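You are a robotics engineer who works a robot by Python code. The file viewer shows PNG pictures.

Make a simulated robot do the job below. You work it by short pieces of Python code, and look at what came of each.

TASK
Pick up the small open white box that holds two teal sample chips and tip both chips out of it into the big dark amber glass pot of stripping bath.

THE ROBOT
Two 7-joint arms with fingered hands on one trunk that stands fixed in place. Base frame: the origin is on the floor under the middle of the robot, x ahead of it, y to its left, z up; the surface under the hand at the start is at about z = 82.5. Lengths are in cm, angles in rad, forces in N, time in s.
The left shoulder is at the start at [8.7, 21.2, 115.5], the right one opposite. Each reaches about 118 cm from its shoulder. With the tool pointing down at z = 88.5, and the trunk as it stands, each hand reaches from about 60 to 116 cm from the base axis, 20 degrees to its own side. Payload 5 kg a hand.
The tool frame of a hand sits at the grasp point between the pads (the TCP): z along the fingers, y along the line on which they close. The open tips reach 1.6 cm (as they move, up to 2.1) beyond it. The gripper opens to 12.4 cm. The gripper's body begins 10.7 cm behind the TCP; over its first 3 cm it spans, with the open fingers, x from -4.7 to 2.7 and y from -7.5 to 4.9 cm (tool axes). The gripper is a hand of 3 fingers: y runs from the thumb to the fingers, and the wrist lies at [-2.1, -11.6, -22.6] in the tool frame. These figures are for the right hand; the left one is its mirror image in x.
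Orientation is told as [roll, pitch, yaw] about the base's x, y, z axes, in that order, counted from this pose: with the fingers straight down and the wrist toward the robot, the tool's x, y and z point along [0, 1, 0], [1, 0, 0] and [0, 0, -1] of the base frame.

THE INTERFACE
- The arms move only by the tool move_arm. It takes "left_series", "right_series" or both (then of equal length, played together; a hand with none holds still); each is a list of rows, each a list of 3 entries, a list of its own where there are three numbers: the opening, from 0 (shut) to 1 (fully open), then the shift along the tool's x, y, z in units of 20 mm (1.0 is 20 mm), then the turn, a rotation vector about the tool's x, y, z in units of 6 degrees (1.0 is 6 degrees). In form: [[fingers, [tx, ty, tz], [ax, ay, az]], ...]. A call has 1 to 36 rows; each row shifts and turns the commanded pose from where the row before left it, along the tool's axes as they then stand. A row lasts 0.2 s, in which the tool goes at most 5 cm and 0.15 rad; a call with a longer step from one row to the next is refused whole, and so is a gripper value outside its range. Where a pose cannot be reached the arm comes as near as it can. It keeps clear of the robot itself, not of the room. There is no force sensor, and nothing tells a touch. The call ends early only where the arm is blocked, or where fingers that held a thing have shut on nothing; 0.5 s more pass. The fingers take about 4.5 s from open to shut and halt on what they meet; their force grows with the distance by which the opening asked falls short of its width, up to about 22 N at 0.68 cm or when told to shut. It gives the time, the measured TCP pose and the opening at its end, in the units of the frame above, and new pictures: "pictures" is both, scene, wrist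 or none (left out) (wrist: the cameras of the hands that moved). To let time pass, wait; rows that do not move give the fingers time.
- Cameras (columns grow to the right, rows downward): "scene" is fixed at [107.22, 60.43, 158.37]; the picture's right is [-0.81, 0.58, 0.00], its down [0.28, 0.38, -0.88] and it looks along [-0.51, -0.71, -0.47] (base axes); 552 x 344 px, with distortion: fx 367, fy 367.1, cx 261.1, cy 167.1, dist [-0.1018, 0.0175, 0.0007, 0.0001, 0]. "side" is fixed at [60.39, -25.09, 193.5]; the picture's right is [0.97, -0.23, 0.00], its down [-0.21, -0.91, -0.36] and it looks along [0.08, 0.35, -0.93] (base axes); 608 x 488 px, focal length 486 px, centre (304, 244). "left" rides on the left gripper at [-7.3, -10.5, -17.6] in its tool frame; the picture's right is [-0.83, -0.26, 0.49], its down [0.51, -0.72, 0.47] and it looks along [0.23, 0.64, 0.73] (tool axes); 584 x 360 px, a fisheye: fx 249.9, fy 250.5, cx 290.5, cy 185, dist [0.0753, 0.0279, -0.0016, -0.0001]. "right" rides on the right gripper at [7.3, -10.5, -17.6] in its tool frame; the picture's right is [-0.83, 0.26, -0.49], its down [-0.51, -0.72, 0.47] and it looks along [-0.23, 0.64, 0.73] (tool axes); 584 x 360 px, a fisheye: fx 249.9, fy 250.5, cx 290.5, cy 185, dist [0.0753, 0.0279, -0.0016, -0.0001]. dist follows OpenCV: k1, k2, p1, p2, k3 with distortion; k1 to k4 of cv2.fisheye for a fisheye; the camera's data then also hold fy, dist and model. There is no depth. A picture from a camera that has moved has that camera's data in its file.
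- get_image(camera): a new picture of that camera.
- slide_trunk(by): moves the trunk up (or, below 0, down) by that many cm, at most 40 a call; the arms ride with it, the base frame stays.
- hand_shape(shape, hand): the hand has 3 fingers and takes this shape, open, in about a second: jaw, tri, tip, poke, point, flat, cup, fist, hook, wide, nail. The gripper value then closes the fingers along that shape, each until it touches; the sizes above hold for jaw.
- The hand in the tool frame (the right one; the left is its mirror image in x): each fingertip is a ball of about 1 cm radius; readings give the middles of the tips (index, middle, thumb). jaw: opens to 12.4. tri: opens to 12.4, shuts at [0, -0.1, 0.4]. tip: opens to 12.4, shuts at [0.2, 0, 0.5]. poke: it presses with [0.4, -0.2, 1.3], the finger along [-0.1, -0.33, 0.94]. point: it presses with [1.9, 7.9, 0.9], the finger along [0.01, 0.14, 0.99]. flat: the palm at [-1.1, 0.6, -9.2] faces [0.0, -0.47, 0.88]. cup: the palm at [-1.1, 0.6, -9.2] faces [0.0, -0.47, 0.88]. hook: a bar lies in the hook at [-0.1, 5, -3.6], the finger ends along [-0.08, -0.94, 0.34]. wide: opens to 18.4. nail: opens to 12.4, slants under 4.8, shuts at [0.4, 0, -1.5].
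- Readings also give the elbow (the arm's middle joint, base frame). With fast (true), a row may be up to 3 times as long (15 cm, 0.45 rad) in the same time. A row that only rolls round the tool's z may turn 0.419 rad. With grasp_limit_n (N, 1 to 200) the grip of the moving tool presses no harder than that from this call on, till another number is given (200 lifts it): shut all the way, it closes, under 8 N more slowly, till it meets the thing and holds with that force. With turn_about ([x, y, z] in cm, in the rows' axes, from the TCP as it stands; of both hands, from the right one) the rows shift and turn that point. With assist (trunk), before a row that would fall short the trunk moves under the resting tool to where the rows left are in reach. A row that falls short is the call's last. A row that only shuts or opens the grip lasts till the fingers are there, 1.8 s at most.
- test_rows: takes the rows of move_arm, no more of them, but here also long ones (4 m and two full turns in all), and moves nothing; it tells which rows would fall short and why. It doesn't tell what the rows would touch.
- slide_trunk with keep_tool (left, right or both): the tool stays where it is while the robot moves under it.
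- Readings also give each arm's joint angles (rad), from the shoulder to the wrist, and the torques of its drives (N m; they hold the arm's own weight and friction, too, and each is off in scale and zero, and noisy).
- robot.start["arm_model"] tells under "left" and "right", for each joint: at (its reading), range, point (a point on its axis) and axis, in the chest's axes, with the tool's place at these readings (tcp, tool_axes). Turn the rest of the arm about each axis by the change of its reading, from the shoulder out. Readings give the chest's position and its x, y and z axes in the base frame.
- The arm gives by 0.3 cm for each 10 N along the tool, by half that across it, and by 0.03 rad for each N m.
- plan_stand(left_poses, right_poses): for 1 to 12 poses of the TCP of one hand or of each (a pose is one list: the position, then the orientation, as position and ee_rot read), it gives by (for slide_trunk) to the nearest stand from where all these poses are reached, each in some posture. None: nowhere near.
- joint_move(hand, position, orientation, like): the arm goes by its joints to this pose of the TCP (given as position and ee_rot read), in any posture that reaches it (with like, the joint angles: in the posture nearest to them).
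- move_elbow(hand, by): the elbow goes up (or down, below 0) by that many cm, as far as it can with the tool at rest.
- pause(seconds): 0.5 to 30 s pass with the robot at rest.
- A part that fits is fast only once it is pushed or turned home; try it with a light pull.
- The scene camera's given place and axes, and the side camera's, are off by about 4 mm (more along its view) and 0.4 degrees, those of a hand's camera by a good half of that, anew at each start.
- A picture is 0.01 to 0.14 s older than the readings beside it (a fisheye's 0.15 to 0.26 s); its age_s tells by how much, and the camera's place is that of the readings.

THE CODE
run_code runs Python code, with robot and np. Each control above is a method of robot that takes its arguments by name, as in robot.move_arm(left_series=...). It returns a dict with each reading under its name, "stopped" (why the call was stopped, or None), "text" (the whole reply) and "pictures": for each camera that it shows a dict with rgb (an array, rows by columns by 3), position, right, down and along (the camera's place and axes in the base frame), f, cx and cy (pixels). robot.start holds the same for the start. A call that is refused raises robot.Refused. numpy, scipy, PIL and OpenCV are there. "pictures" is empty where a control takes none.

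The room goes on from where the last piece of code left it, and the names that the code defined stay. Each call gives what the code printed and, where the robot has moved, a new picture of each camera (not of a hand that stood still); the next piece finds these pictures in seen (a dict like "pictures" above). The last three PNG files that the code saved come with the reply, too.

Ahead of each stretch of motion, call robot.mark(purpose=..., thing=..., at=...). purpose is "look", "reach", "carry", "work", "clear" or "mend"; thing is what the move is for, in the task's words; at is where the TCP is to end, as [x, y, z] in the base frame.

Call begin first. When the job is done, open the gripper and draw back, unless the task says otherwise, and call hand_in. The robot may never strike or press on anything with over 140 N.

Request:
begin()

```text
The code runs in /workdir/runs/start0.
clock: 0.0
left_position: [63.64, 28.97, 134.56]
left_ee_rot: [0.0, 0.001, 0.001]
left_opening: 12.35
left_shape: jaw
left_fingertips: [[-0.83, 7.05, 0.41], [1.63, 7.12, 0.49], [0.0, -7.19, 0.16]]
left_joint angles: [2.342, 0.918, -0.819, 1.857, 1.407, -2.011, 0.801]
left_joint torques: [28.38, -4.44, 11.53, -2.58, -0.96, 1.0, 0.19]
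left_elbow: [38.86, 57.61, 124.06]
right_position: [64.71, -24.71, 136.81]
right_ee_rot: [0.0, -0.001, 0.0]
right_opening: 12.35
right_shape: jaw
right_fingertips: [[0.89, 7.04, 0.43], [-1.62, 7.2, 0.55], [-0.03, -7.23, 0.23]]
right_joint angles: [2.428, 0.834, -0.895, 1.801, -1.73, 2.011, -2.292]
right_joint torques: [34.98, -7.65, 14.85, -4.81, 0.02, -0.99, -0.41]
right_elbow: [40.94, -54.69, 127.46]
trunk travel left (down, up): [-34.8, 21.6]
chest position: [6.98, -0.09, 116.49]
chest axes: [[0.8417, 0.0002, -0.54], [-0.0002, 1.0, 0.0], [0.54, 0.0001, 0.8417]]
at 0 s; pictures: scene, right, left, side
```

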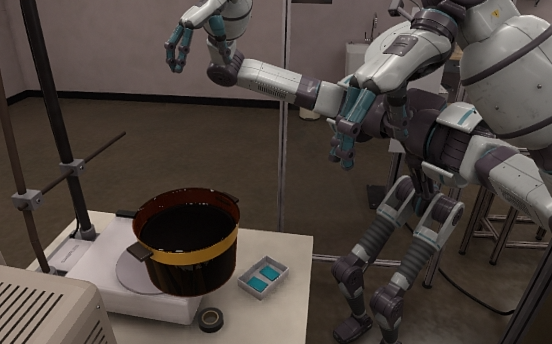

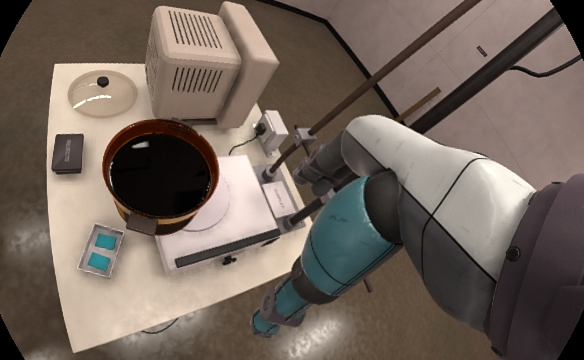

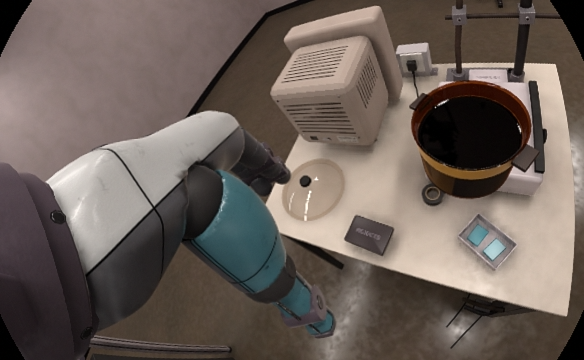

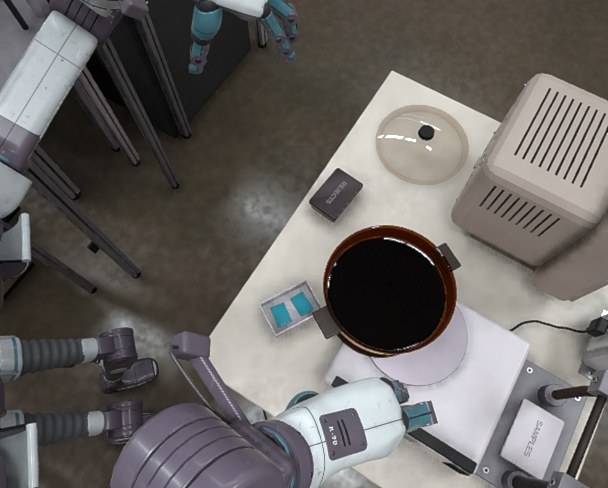

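```python
import cv2, json
from PIL import Image
P=robot.start["pictures"]
for k,v in P.items():
    print(k,{a:(b if a!='rgb' else b.shape) for a,b in v.items()})
print({k:v for k,v in robot.start.items() if k not in('pictures','text')})
def crop(p,box,s,name):
    x0,y0,x1,y1=box
    im=Image.fromarray(p['rgb'][y0:y1,x0:x1]).resize(((x1-x0)*s,(y1-y0)*s),Image.BICUBIC); im.save(name)
crop(P['side'],(245,265,345,350),10,'a.png')
crop(P['scene'],(220,240,310,315),11,'b.png')
crop(P['left'],(440,195,540,285),10,'c.png')
```

```text
scene {'position': array([107.22,  60.43, 158.37]), 'right': array([-0.8117,  0.5841,  0.    ]), 'down': array([ 0.2767,  0.3846, -0.8806]), 'along': array([-0.5144, -0.7148, -0.4738]), 'f': 367.0, 'cx': 261.1, 'cy': 167.1, 'fy': 367.1, 'dist': array([-1.018e-01,  1.750e-02,  7.000e-04,  1.000e-04,  0.000e+00]), 'model': 'radial', 'age_s': 0.125, 'rgb': (344, 552, 3)}
right {'position': array([ 54.13, -17.4 , 154.48]), 'right': array([ 0.2605, -0.8307,  0.4919]), 'down': array([-0.7218, -0.506 , -0.4722]), 'along': array([ 0.6412, -0.232 , -0.7315]), 'f': 249.9, 'cx': 290.5, 'cy': 185.0, 'fy': 250.5, 'dist': array([ 0.0753,  0.0279, -0.0016, -0.0001]), 'model': 'fisheye', 'age_s': 0.187, 'rgb': (360, 584, 3)}
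left {'position': array([ 53.15,  21.75, 151.99]), 'right': array([-0.262 , -0.8304, -0.4915]), 'down': array([-0.7217,  0.5068, -0.4715]), 'along': array([ 0.6406,  0.2313, -0.7322]), 'f': 249.9, 'cx': 290.5, 'cy': 185.0, 'fy': 250.5, 'dist': array([ 0.0753,  0.0279, -0.0016, -0.0001]), 'model': 'fisheye', 'age_s': 0.165, 'rgb': (360, 584, 3)}
side {'position': array([ 60.39, -25.09, 193.5 ]), 'right': array([ 0.9738, -0.2274,  0.    ]), 'down': array([-0.2117, -0.9068, -0.3646]), 'along': array([ 0.0829,  0.355 , -0.9312]), 'f': 485.6, 'cx': 304.0, 'cy': 244.0, 'age_s': 0.113, 'rgb': (488, 608, 3)}
{'stopped': None, 'clock': 0.0, 'left_position': [63.64, 28.97, 134.56], 'left_ee_rot': [0.0, 0.001, 0.001], 'left_opening': 12.35, 'left_shape': 'jaw', 'left_fingertips': [[-0.83, 7.05, 0.41], [1.63, 7.12, 0.49], [0.0, -7.19, 0.16]], 'left_joint angles': [2.342, 0.918, -0.819, 1.857, 1.407, -2.011, 0.801], 'left_joint torques': [28.38, -4.44, 11.53, -2.58, -0.96, 1.0, 0.19], 'left_elbow': [38.86, 57.61, 124.06], 'right_position': [64.71, -24.71, 136.81], 'right_ee_rot': [0.0, -0.001, 0.0], 'right_opening': 12.35, 'right_shape': 'jaw', 'right_fingertips': [[0.89, 7.04, 0.43], [-1.62, 7.2, 0.55], [-0.03, -7.23, 0.23]], 'right_joint angles': [2.428, 0.834, -0.895, 1.801, -1.73, 2.011, -2.292], 'right_joint torques': [34.98, -7.65, 14.85, -4.81, 0.02, -0.99, -0.41], 'right_elbow': [40.94, -54.69, 127.46], 'trunk travel left (down, up)': [-34.8, 21.6], 'chest position': [6.98, -0.09, 116.49], 'chest axes': [[0.8417, 0.0002, -0.54], [-0.0002, 1.0, 0.0], [0.54, 0.0001, 0.8417]], 'arm_model': {'left': {'at': [2.34153, 0.91839, -0.81873, 1.85651, 1.40708, -2.0101, 0.80023], 'range': [[-1.15192, 2.96706], [-0.40143, 2.56563], [-2.56563, 2.56563], [0.03491, 2.51327], [-2.86234, 2.86234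], [-2.00713, 2.00713], [-3.00197, 3.00197]], 'point': [[2.0, 12.79, 0.0], [2.0, 21.17, 0.0], [8.25, 32.58, 6.07], [22.62, 57.6, 23.44], [21.52, 50.71, 36.25], [16.12, 31.21, 58.44], [21.27, 31.21, 56.52]], 'axis': [[0.0, -1.0, 0.0], [-0.6966, 0.0, 0.7174], [-0.4355, -0.7947, -0.4229], [0.8982, -0.4147, -0.1457], [0.1799, 0.6493, -0.7389], [-0.2493, -0.6966, -0.6728], [-0.9377, 0.0001, 0.3473]], 'slides': [False, False, False, False, False, False, False], 'tcp': [38.04, 29.07, 45.7], 'tool_axes': [[0.0001, 1.0, -0.0001], [0.8417, 0.0, 0.5399], [0.5399, -0.0001, -0.8417]]}, 'right': {'at': [2.42758, 0.83497, -0.89535, 1.80083, -1.7291, 2.00992, -2.29232], 'range': [[-1.15192, 2.96706], [-0.40143, 2.56563], [-2.56563, 2.56563], [0.03491, 2.51327], [-2.86234, 2.86234], [-2.00713, 2.00713], [-3.00197, 3.00197]], 'point': [[2.0, -12.8, 0.0], [2.0, -21.17, 0.0], [8.31, -31.81, 7.28], [22.69, -54.75, 27.31], [21.44, -47.32, 39.79], [15.69, -26.93, 61.07], [20.85, -26.93, 59.16]], 'axis': [[0.0, -1.0, 0.0], [0.7558, 0.0, -0.6548], [0.4395, -0.7412, 0.5073], [-0.8933, -0.4197, 0.1607], [-0.1915, 0.679, 0.7087], [-0.2606, 0.6609, -0.7037], [0.9379, 0.0005, -0.3469]], 'slides': [False, False, False, False, False, False, False], 'tcp': [37.62, -24.78, 48.35], 'tool_axes': [[-0.0003, 1.0, 0.0006], [0.8415, -0.0001, 0.5403], [0.5403, 0.0006, -0.8415]]}}}
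at 0 s; pictures: a.png, b.png, c.png
```

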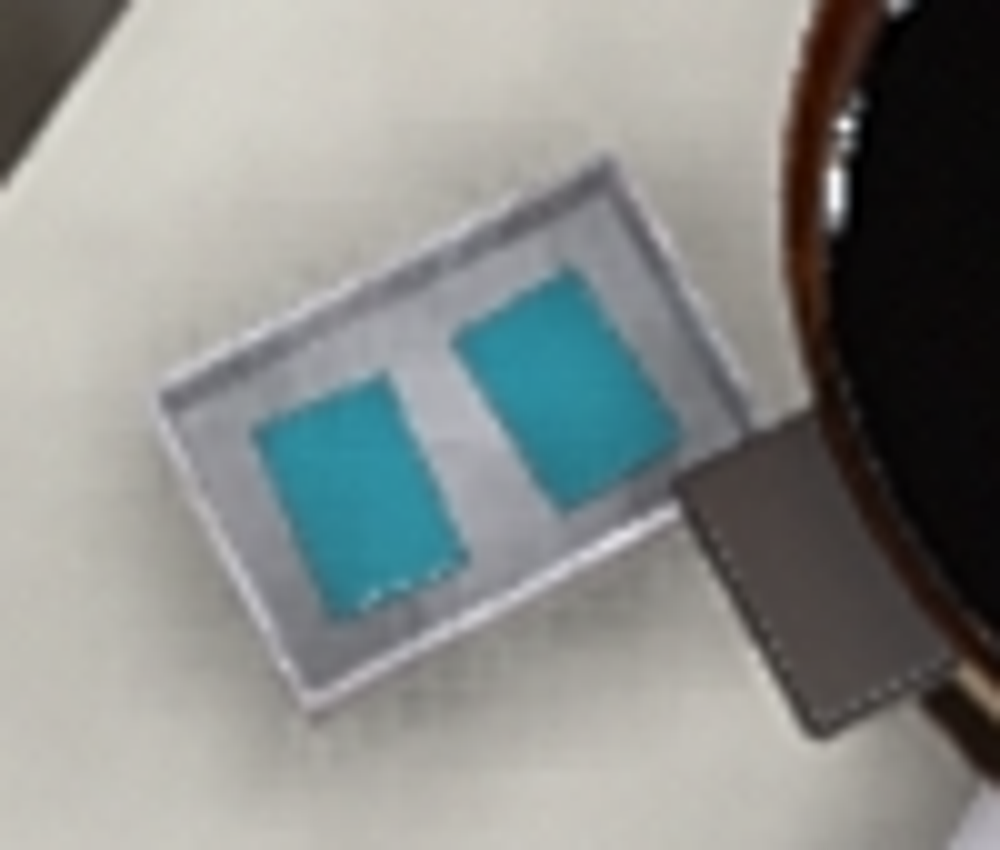

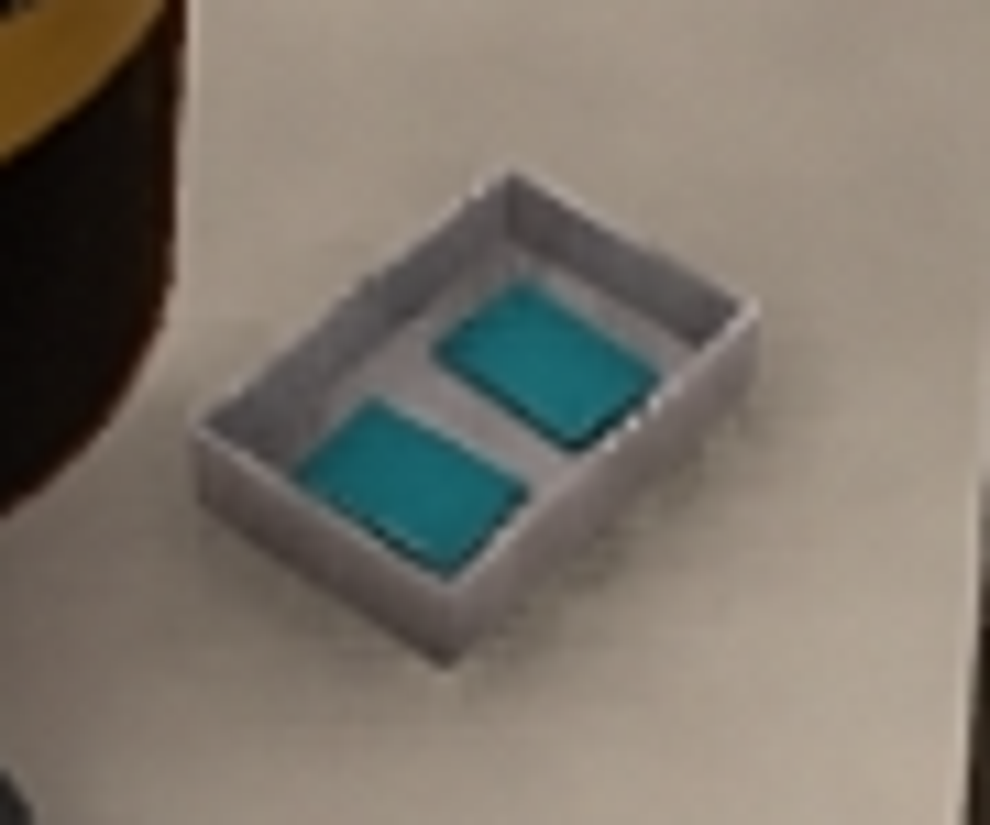

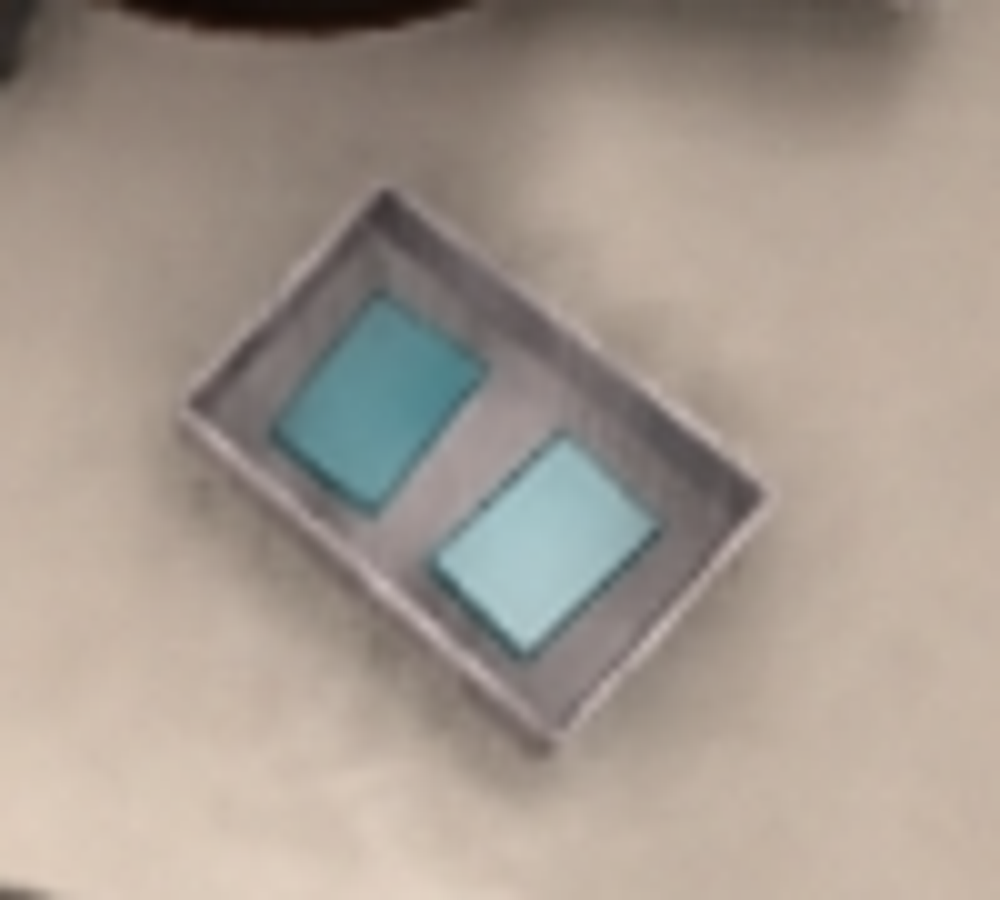

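```python
crop(P['right'],(60,205,150,295),10,'a.png')
crop(P['scene'],(90,165,320,344),5,'b.png')
crop(P['side'],(230,190,530,420),4,'c.png')
```

```text
at 0 s; pictures: a.png, b.png, c.png
```

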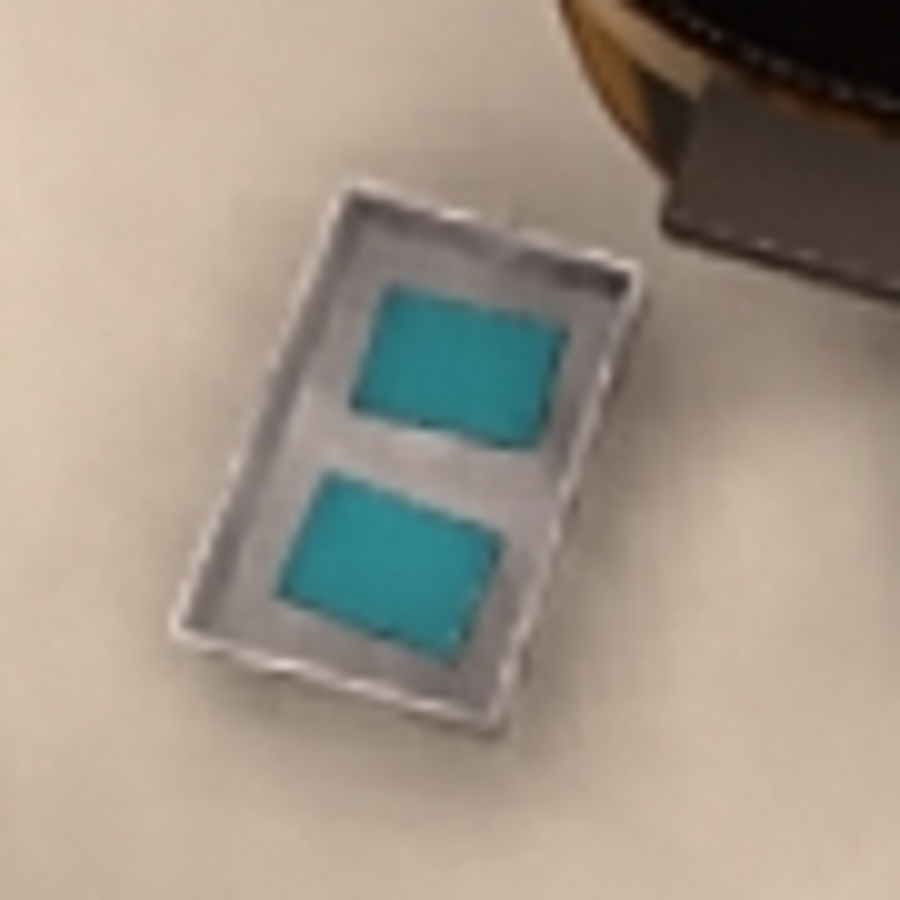

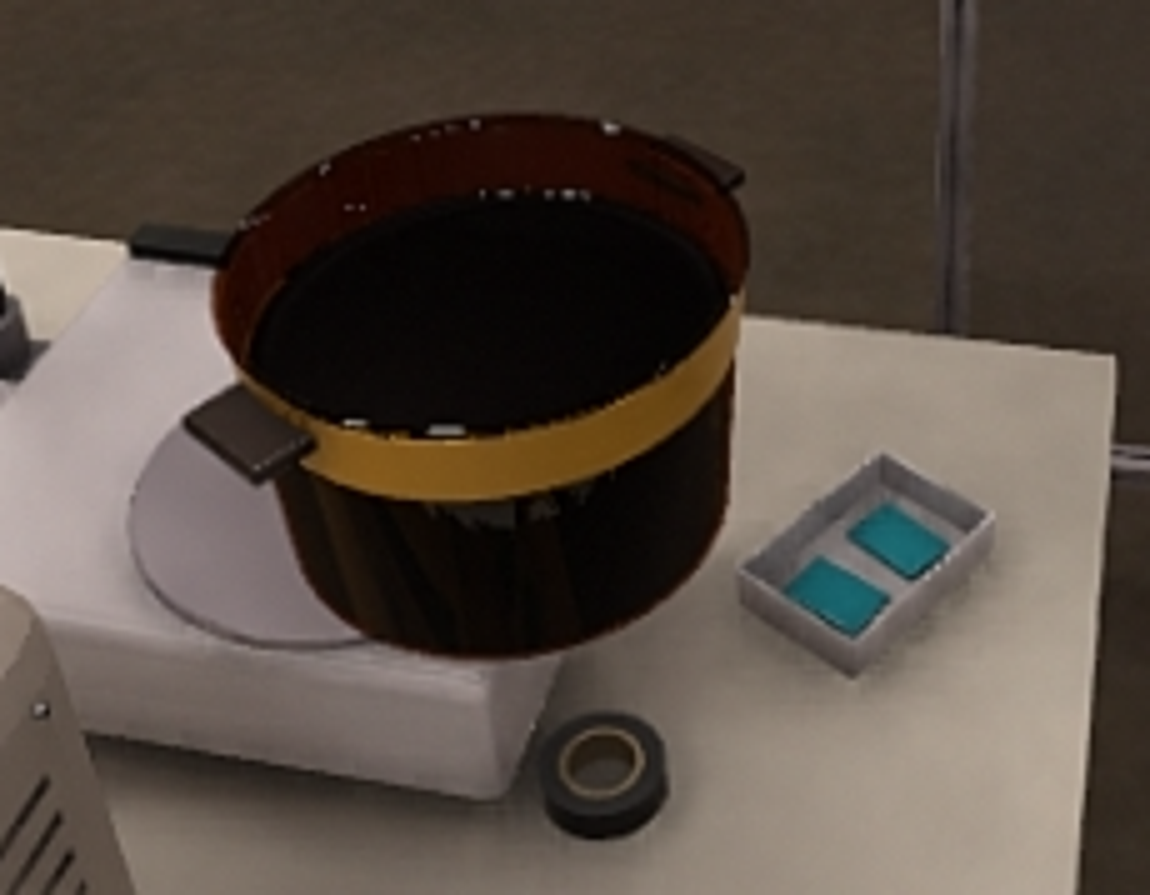

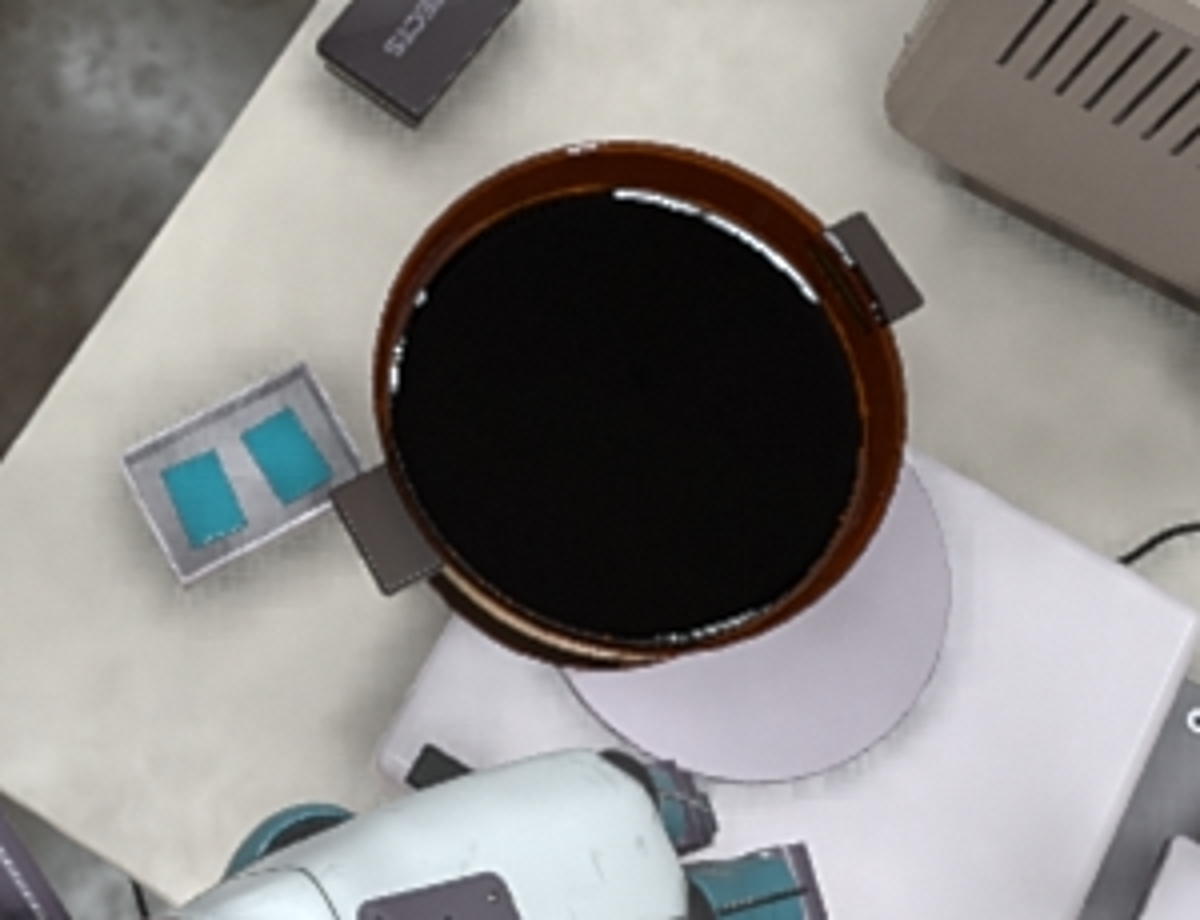

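```python
from scipy.optimize import least_squares
from scipy.spatial.transform import Rotation as Rot
def camR(p):
    M=np.array([p['right'],p['down'],p['along']]).T
    U,_,Vt=np.linalg.svd(M); return U@Vt
def Km(p): return np.array([[p['f'],0,p['cx']],[0,p.get('fy',p['f']),p['cy']],[0,0,1.]])
def ray(p,uv):
    a=np.array([[uv]],float)
    m=p.get('model')
    if m=='fisheye': n=cv2.fisheye.undistortPoints(a,Km(p),np.array(p['dist']))[0,0]
    elif m=='radial': n=cv2.undistortPoints(a,Km(p),np.array(p['dist']))[0,0]
    else: n=np.array([(uv[0]-p['cx'])/p['f'],(uv[1]-p['cy'])/p['f']])
    d=camR(p)@np.array([n[0],n[1],1]); return np.array(p['position']),d/np.linalg.norm(d)
def proj(p,X):
    X=np.atleast_2d(np.array(X,float)); c=(X-np.array(p['position']))@camR(p)
    m=p.get('model')
    if m=='fisheye': return cv2.fisheye.projectPoints(c[None],np.zeros(3),np.zeros(3),Km(p),np.array(p['dist']))[0][0]
    return cv2.projectPoints(c,np.zeros(3),np.zeros(3),Km(p),np.array(p['dist']) if m=='radial' else None)[0][:,0]
def tri(obs):
    A=np.zeros((3,3));b=np.zeros(3)
    rs=[ray(p,uv) for p,uv in obs]
    for o,d in rs:
        M=np.eye(3)-np.outer(d,d);A+=M;b+=M@o
    X=np.linalg.solve(A,b)
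    return X,[round(float(np.linalg.norm(np.cross(X-o,d))),2) for o,d in rs]
def onz(p,uv,z):
    o,d=ray(p,uv); return o+d*(z-o[2])/d[2]
def cv(x0,y0,s): return lambda u,v:(x0+u/s-0.5,y0+v/s-0.5)
sd=cv(245,265,10); sc=cv(220,240,11); lf=cv(440,195,10); rt=cv(60,205,10)
np.set_printoptions(precision=2,suppress=True,linewidth=160)
C={'A':[('side',sd(157,398)),('scene',sc(759,303)),('left',lf(553,742)),('right',rt(173,633))],
   'B':[('side',sd(608,153)),('scene',sc(450,590)),('left',lf(183,410)),('right',rt(345,183))],
   'C':[('scene',sc(193,427)),('left',lf(386,183)),('right',rt(640,268))],
   'D':[('side',sd(312,704)),('scene',sc(512,171)),('left',lf(772,493)),('right',rt(497,722))]}
BC={}
for k,o in C.items():
    X,e=tri([(P[c],uv) for c,uv in o]); BC[k]=X; print(k,X,e)
    for c,uv in o: print('    ',c,onz(P[c],uv,85.3))
for a,b in ['AB','BC','CD','DA']: 
    d=BC[b]-BC[a]; print(a,b,np.linalg.norm(d),np.degrees(np.arctan2(d[1],d[0])))
print('B bottom',onz(P['scene'],sc(447,670),82.5))
sd2=cv(230,190,4); sc2=cv(90,165,5)
print('handle far',tri([(P['side'],sd2(862,212)),(P['scene'],sc2(255,475))]),tri([(P['side'],sd2(924,302)),(P['scene'],sc2(183,420))]))
print('handle near',tri([(P['side'],sd2(330,493)),(P['scene'],sc2(745,172)),(P['right'],rt(662,222))]))
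rim={'side':[sd2(*q) for q in [(620,140),(500,172),(410,262),(373,380),(770,185),(870,290),(907,410),(880,520),(800,610),(700,650),(560,632),(450,560)]],
'scene':[sc2(*q) for q in [(520,113),(400,133),(300,180),(213,290),(650,132),(749,250),(700,340),(600,405),(450,437),(330,425)]]}
def res(x):
    return [np.linalg.norm(onz(P[c],uv,x[2])[:2]-x[:2])-x[3] for c in rim for uv in rim[c]]
s=least_squares(res,[80,-8,105,12]); print(s.x,s.fun)
POT=s.x
print('tape',onz(P['scene'],sc2(603,762),84.4))
print('table corner',onz(P['scene'],sc2(1114,355),82.5),onz(P['side'],(392,71),82.5))
```

```text
A [56.9   3.6  86.55] [0.13, 0.14, 0.27, 0.07]
     side [56.93  4.04 85.3 ]
     scene [56.2   2.68 85.3 ]
     left [56.77  3.06 85.3 ]
     right [56.98  4.05 85.3 ]
B [68.32  6.68 86.45] [0.37, 0.41, 0.48, 0.14]
     side [68.28  7.39 85.3 ]
     scene [68.16  5.85 85.3 ]
     left [68.25  6.07 85.3 ]
     right [68.67  7.2  85.3 ]
C [70.51 -1.14 86.4 ] [0.27, 0.39, 0.29]
     scene [70.24 -2.1  85.3 ]
     left [70.46 -1.72 85.3 ]
     right [70.89 -0.59 85.3 ]
D [58.97 -4.07 86.53] [0.23, 0.18, 0.33, 0.12]
     side [58.93 -3.6  85.3 ]
     scene [58.35 -5.01 85.3 ]
     left [58.87 -4.84 85.3 ]
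     right [59.17 -3.87 85.3 ]
A B 11.83287878636856 15.125063046630094
B C 8.125619422841618 -74.37422197486393
C D 11.912406047528725 -165.74825774377555
D A 7.943614771386661 105.07548318013443
B bottom [68.18  5.75 82.5 ]
handle far (array([ 94.49,   1.75, 107.65]), [0.29, 0.29]) (array([ 95.83,  -3.2 , 107.66]), [0.31, 0.31])
handle near (array([ 66.47,  -5.76, 107.57]), [0.16, 0.11, 0.1])
[ 81.15  -4.39 109.43  11.99] [-0.   -0.02 -0.1   0.14 -0.28 -0.4  -0.19 -0.25 -0.19 -0.07 -0.16 -0.07  0.32  0.18  0.02  0.33  0.21 -0.24 -0.26  0.1   0.37  0.55]
tape [82.16  4.26 84.4 ]
table corner [38.75 -6.19 82.5 ] [106.77  63.13  82.5 ]
at 0 s; pictures: none, as the robot has not moved
```

```python
crop(P['right'],(30,0,330,360),3,'a.png')
crop(P['left'],(264,0,584,360),3,'b.png')
crop(P['side'],(180,50,608,488),3,'c.png')
```

```text
at 0 s; pictures: a.png, b.png, c.png
```

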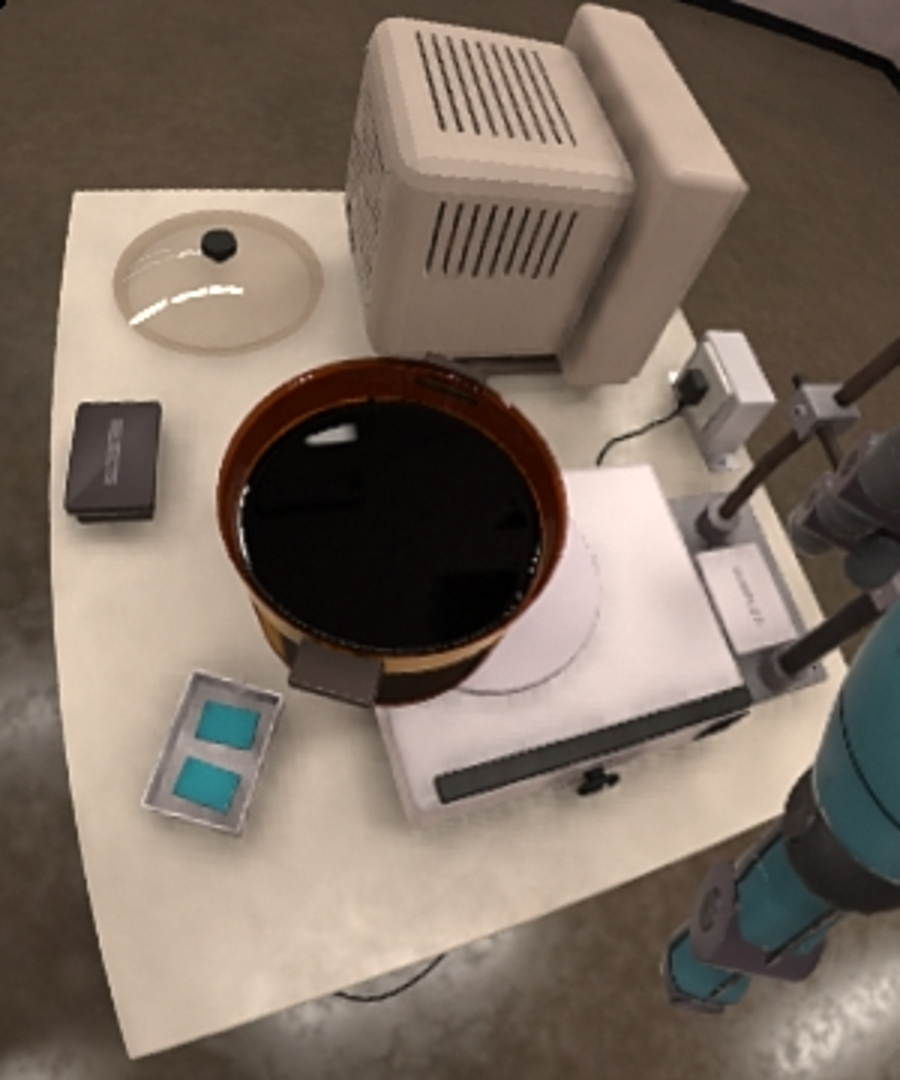

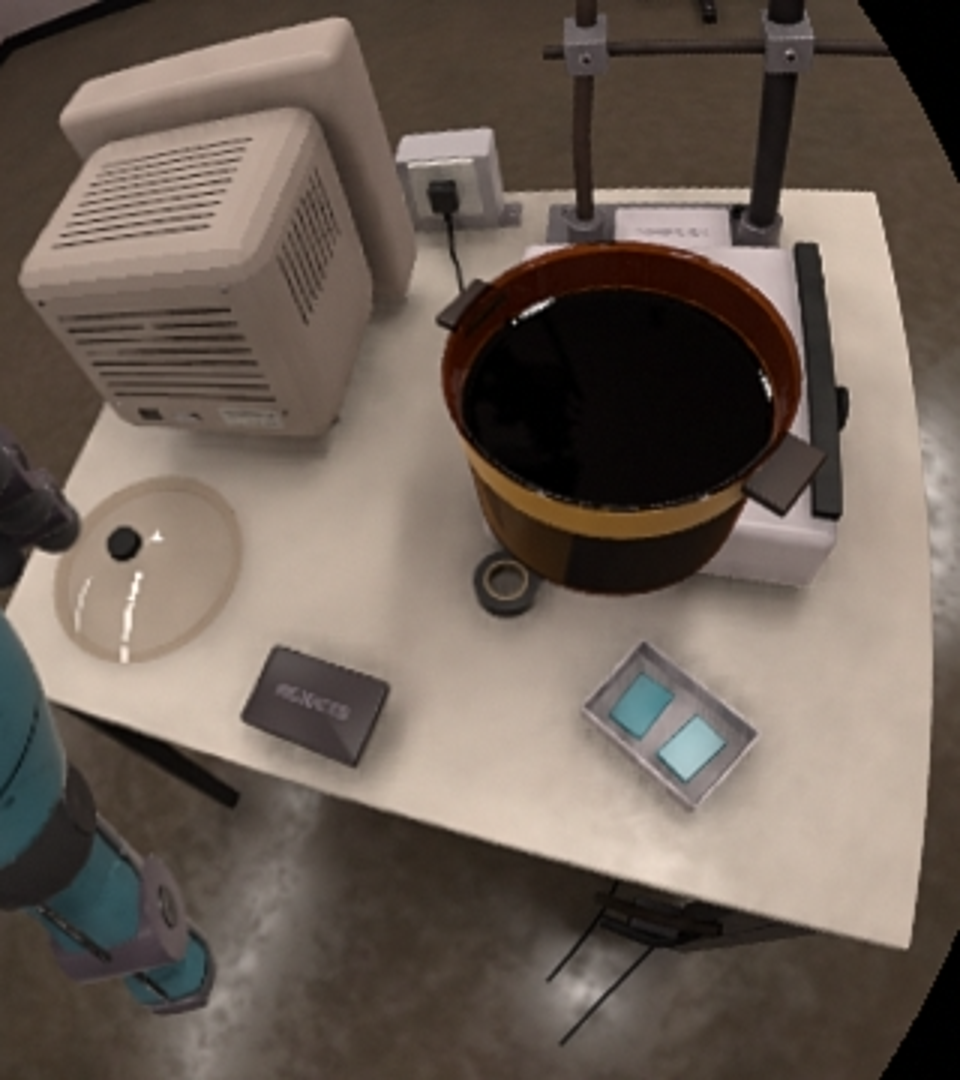

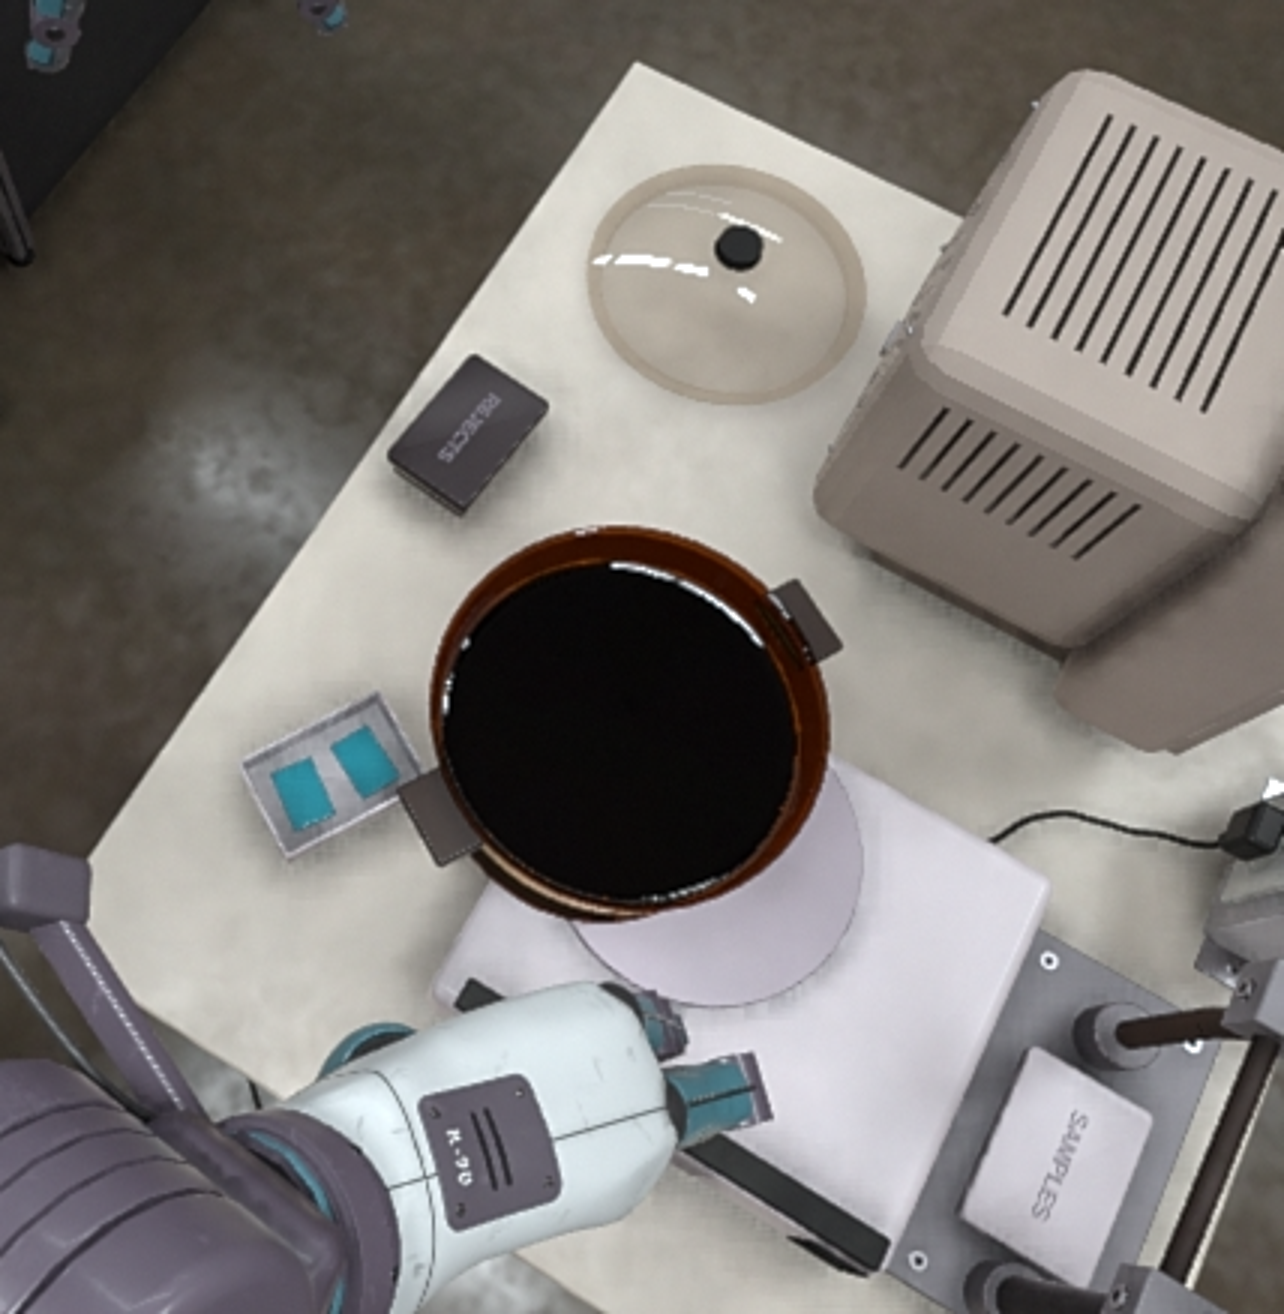

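```python
r3=cv(30,0,3); l3=cv(264,0,3); s3=cv(180,50,3)
OB=dict(C)
OB['T1']=[('right',r3(132,1058)),('left',l3(909,948)),('scene',sc2(1114,355))]
OB['T2']=[('right',r3(74,191)),('side',s3(637,62))]
OB['knob']=[('right',r3(218,243)),('side',s3(739,244)),('left',l3(122,543))]
OB['hn1']=[('side',sd2(330,493)),('scene',sc2(745,172)),('right',rt(662,222)),('left',l3(783,513))]
OB['hn2']=[('side',sd2(387,592)),('right',r3(376,702)),('left',l3(826,453))]
OB['hf1']=[('side',sd2(862,212)),('scene',sc2(255,475)),('left',l3(436,318))]
OB['hf2']=[('side',sd2(924,302)),('scene',sc2(183,420)),('left',l3(477,279))]
OB['tape']=[('scene',sc2(603,762)),('left',l3(505,580))]
OB['chip1']=[('side',sd(567,390)),('scene',sc(412,487)),('left',lf(380,400)),('right',rt(460,365))]
OB['chip2']=[('side',sd(360,497)),('scene',sc(548,360)),('left',lf(546,542)),('right',rt(392,567))]
OB['rej']=[('side',s3(550,404)),('left',l3(277,645)),('right',r3(160,401))]
OB['post']=[('side',s3(1120,1035)),('left',l3(584,215)),('right',r3(722,512))]
for k,o in OB.items(): print(k,*tri([(P[c],uv) for c,uv in o]))
cams=['scene','side','left','right']; keys=[k for k in OB if k!='post']
def adj(p,d):
    q=dict(p); R=Rot.from_rotvec(d[3:]).as_matrix()@camR(p)
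    q['position']=p['position']+d[:3]; q['right'],q['down'],q['along']=R.T; return q
def resb(x):
    Q={c:adj(P[c],x[6*i:6*i+6]) for i,c in enumerate(cams)}
    r=[]
    for i,c in enumerate(cams):
        s=1 if i<2 else .6
        r+=list(x[6*i:6*i+3]/(.35*s))+list(x[6*i+3:6*i+6]/(np.radians(.3)*s))
    X=x[24:].reshape(-1,3)
    for k,Xk in zip(keys,X):
        for c,uv in OB[k]: r+=list((proj(Q[c],Xk)[0]-uv)/.5)
    return np.array(r)
x0=np.r_[np.zeros(24),np.concatenate([tri([(P[c],uv) for c,uv in OB[k]])[0] for k in keys])]
sb=least_squares(resb,x0); print(sb.cost); print(sb.x[:24].reshape(4,6)*[1,1,1,57,57,57])
PT=dict(zip(keys,sb.x[24:].reshape(-1,3)))
for k in PT: print(k,PT[k])
ADJ={c:sb.x[6*i:6*i+6] for i,c in enumerate(cams)}
Q={c:adj(P[c],ADJ[c]) for c in cams}
rim['left']=[l3(*q) for q in [(620,241),(520,263),(442,370),(802,380),(740,277),(620,507),(500,470),(730,487)]]
rim['right']=[r3(*q) for q in [(380,356),(217,500),(567,510),(260,400),(500,400)]]
def res(x):
    return [np.linalg.norm(onz(Q[c],uv,x[2])[:2]-x[:2])-x[3] for c in rim for uv in rim[c]]
s=least_squares(res,[80,-8,105,12]); print(s.x,s.fun); POT=s.x
o,d=ray(Q['scene'],sc(447,668)); t=((PT['B'][:2]-o[:2])@d[:2])/(d[:2]@d[:2]); print('B bottom',o+t*d)
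```

```text
A [56.9   3.6  86.55] [0.13, 0.14, 0.27, 0.07]
B [68.32  6.68 86.45] [0.37, 0.41, 0.48, 0.14]
C [70.51 -1.14 86.4 ] [0.27, 0.39, 0.29]
D [58.97 -4.07 86.53] [0.23, 0.18, 0.33, 0.12]
T1 [39.76 -5.27 83.78] [0.27, 0.39, 0.16]
T2 [106.15  61.72  84.39] [0.23, 0.23]
knob [106.11  36.5   90.39] [0.26, 0.41, 0.42]
hn1 [ 66.43  -5.78 107.57] [0.17, 0.13, 0.07, 0.1]
hn2 [ 67.84 -10.8  107.94] [0.24, 0.29, 0.12]
hf1 [ 94.38   1.63 107.45] [0.3, 0.39, 0.28]
hf2 [ 95.71  -3.35 107.45] [0.32, 0.41, 0.32]
tape [82.29  4.85 84.94] [0.17, 0.17]
chip1 [66.26  1.97 84.61] [0.32, 0.33, 0.46, 0.15]
chip2 [61.07  0.57 84.71] [0.33, 0.28, 0.36, 0.08]
rej [87.23 26.79 88.12] [0.33, 0.46, 0.31]
post [112.01 -29.19  89.51] [0.23, 0.17, 0.07]
15.478418399139766
[[-0.22 -0.08 -0.35  0.15  0.16  0.24]
 [ 0.16 -0.21  0.17 -0.14  0.05 -0.14]
 [ 0.02  0.09  0.06  0.22 -0.24 -0.08]
 [ 0.    0.01  0.01 -0.16  0.06 -0.  ]]
A [56.97  3.54 86.1 ]
B [68.43  6.65 86.05]
C [70.6  -1.07 86.12]
D [59.04 -4.18 86.03]
T1 [39.75 -5.27 83.44]
T2 [106.62  61.92  83.56]
knob [106.85  36.79  89.6 ]
hn1 [ 66.56  -5.88 107.15]
hn2 [ 68.06 -10.97 107.33]
hf1 [ 94.61   1.54 107.14]
hf2 [ 95.95  -3.46 107.11]
tape [82.39  5.32 85.29]
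chip1 [66.35  1.91 84.17]
chip2 [61.14  0.5  84.26]
rej [87.82 27.07 87.1 ]
[ 81.23  -4.64 108.9   12.02] [ 0.04 -0.08 -0.24 -0.02 -0.11 -0.12  0.11  0.02  0.01  0.04 -0.17 -0.17  0.36  0.07 -0.19  0.09  0.4  -0.02 -0.13  0.14  0.32  0.43  0.02  0.13  0.03  0.07
 -0.07 -0.28 -0.15  0.03 -0.03  0.09 -0.11  0.11 -0.61]
B bottom [68.57  6.54 83.35]
at 0 s; pictures: none, as the robot has not moved
```

```python
R0=np.array([[0,1,0],[1,0,0],[0,0,-1.]]).T
def pose(r,h='left'): return np.array(r[h+'_position']),Rot.from_euler('xyz',r[h+'_ee_rot']).as_matrix()@R0
def eul(R): return Rot.from_matrix(R@R0.T).as_euler('xyz')
def Rz(a): return Rot.from_euler('z',a,degrees=True).as_matrix()
def Ry(a): return Rot.from_euler('y',a,degrees=True).as_matrix()
def rows_from(p,R,poses,g):
    out=[]
    for i,(q,S) in enumerate(poses):
        t=R.T@(q-p)/2; a=np.degrees(Rot.from_matrix(R.T@S).as_rotvec())/6
        out.append([float(g[i] if np.ndim(g) else g),[float(v) for v in t],[float(v) for v in a]]); p,R=q,S
    return out
def lim(rows): return max(np.linalg.norm(r[1])*2 for r in rows),max(np.radians(np.linalg.norm(r[2])*6) for r in rows)
# box frame: x along the long side (to the pouring end), y left, z up
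ALPHA=33
def tool_in_box(al): 
    a=np.radians(al); z=np.array([np.sin(a),0,-np.cos(a)]); y=np.array([0,-1.,0]); return np.array([np.cross(y,z),y,z]).T
RT=tool_in_box(ALPHA)
BOXC=np.mean([PT[k] for k in 'ABCD'],0); YAW=15.2
Rg=Rz(YAW)@RT; pg=BOXC+Rz(YAW)@np.array([-2,0,0]); print(BOXC,pg,eul(Rg)); print(Rg)
def sm(t): return t*t*(3-2*t)
p0,Rs=pose(robot.start)
ppre=pg-Rg[:,2]*8
def bez(pts,t):
    pts=[np.array(p,float) for p in pts]
    while len(pts)>1: pts=[a*(1-t)+b*t for a,b in zip(pts,pts[1:])]
    return pts[0]
def slerp(A,B,t): return A@Rot.from_rotvec(Rot.from_matrix(A.T@B).as_rotvec()*t).as_matrix()
N=18
app=[(bez([p0,ppre-Rg[:,2]*6+[0,2,10],ppre],sm((i+1)/N)),slerp(Rs,Rg,sm(min(1,(i+1)/(N-1))))) for i in range(N)]
rows=rows_from(p0,Rs,app+[(pg,Rg)],0.88); print(lim(rows[:-1]))
t=robot.test_rows(left_series=rows); print(t)
# hot plate and pot bottom
print('plate corner',tri([(Q['side'],s3(435,985)),(Q['left'],l3(832,545)),(Q['right'],r3(418,808))]))
def res(x): return [np.linalg.norm(onz(Q[c],uv,x[0])[:2]-POT[:2])-x[1] for c,uv in [('scene',sc2(490,660)),('scene',sc2(350,630)),('scene',sc2(650,610)),('left',l3(612,593)),('left',l3(530,570)),('right',r3(410,704))]]
s=least_squares(res,[93,12]); print(s.x,s.fun)
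print('monitor',tri([(Q['side'],s3(925,350)),(Q['left'],l3(245,272)),(Q['right'],r3(400,175))]))
```

```text
[63.76  1.23 86.08] [61.83  0.71 86.08] [ 0.58  0.   -1.31]
[[ 0.81  0.26  0.53]
 [ 0.22 -0.97  0.14]
 [ 0.54  0.   -0.84]]
(np.float64(4.8064000500988175), np.float64(0.1243468062627187))
{'stopped': None, 'text': 'every row is in reach\nleft fingertips at the last pose, as now bent (base frame): [[63.2, -6.2, 85.2], [65.3, -5.6, 86.5], [60.1, 7.8, 85.8]]', 'every row is in reach': '', 'left fingertips at the last pose, as now bent (base frame)': [[63.2, -6.2, 85.2], [65.3, -5.6, 86.5], [60.1, 7.8, 85.8]], 'pictures': {}}
plate corner (array([ 66.82, -16.2 ,  92.15]), [0.14, 0.06, 0.08])
[94.35 10.65] [ 0.    0.26 -0.05 -0.23 -0.03  0.05]
monitor (array([104.77,  12.58, 113.26]), [0.44, 0.23, 0.54])
at 0 s; pictures: scene, side
```

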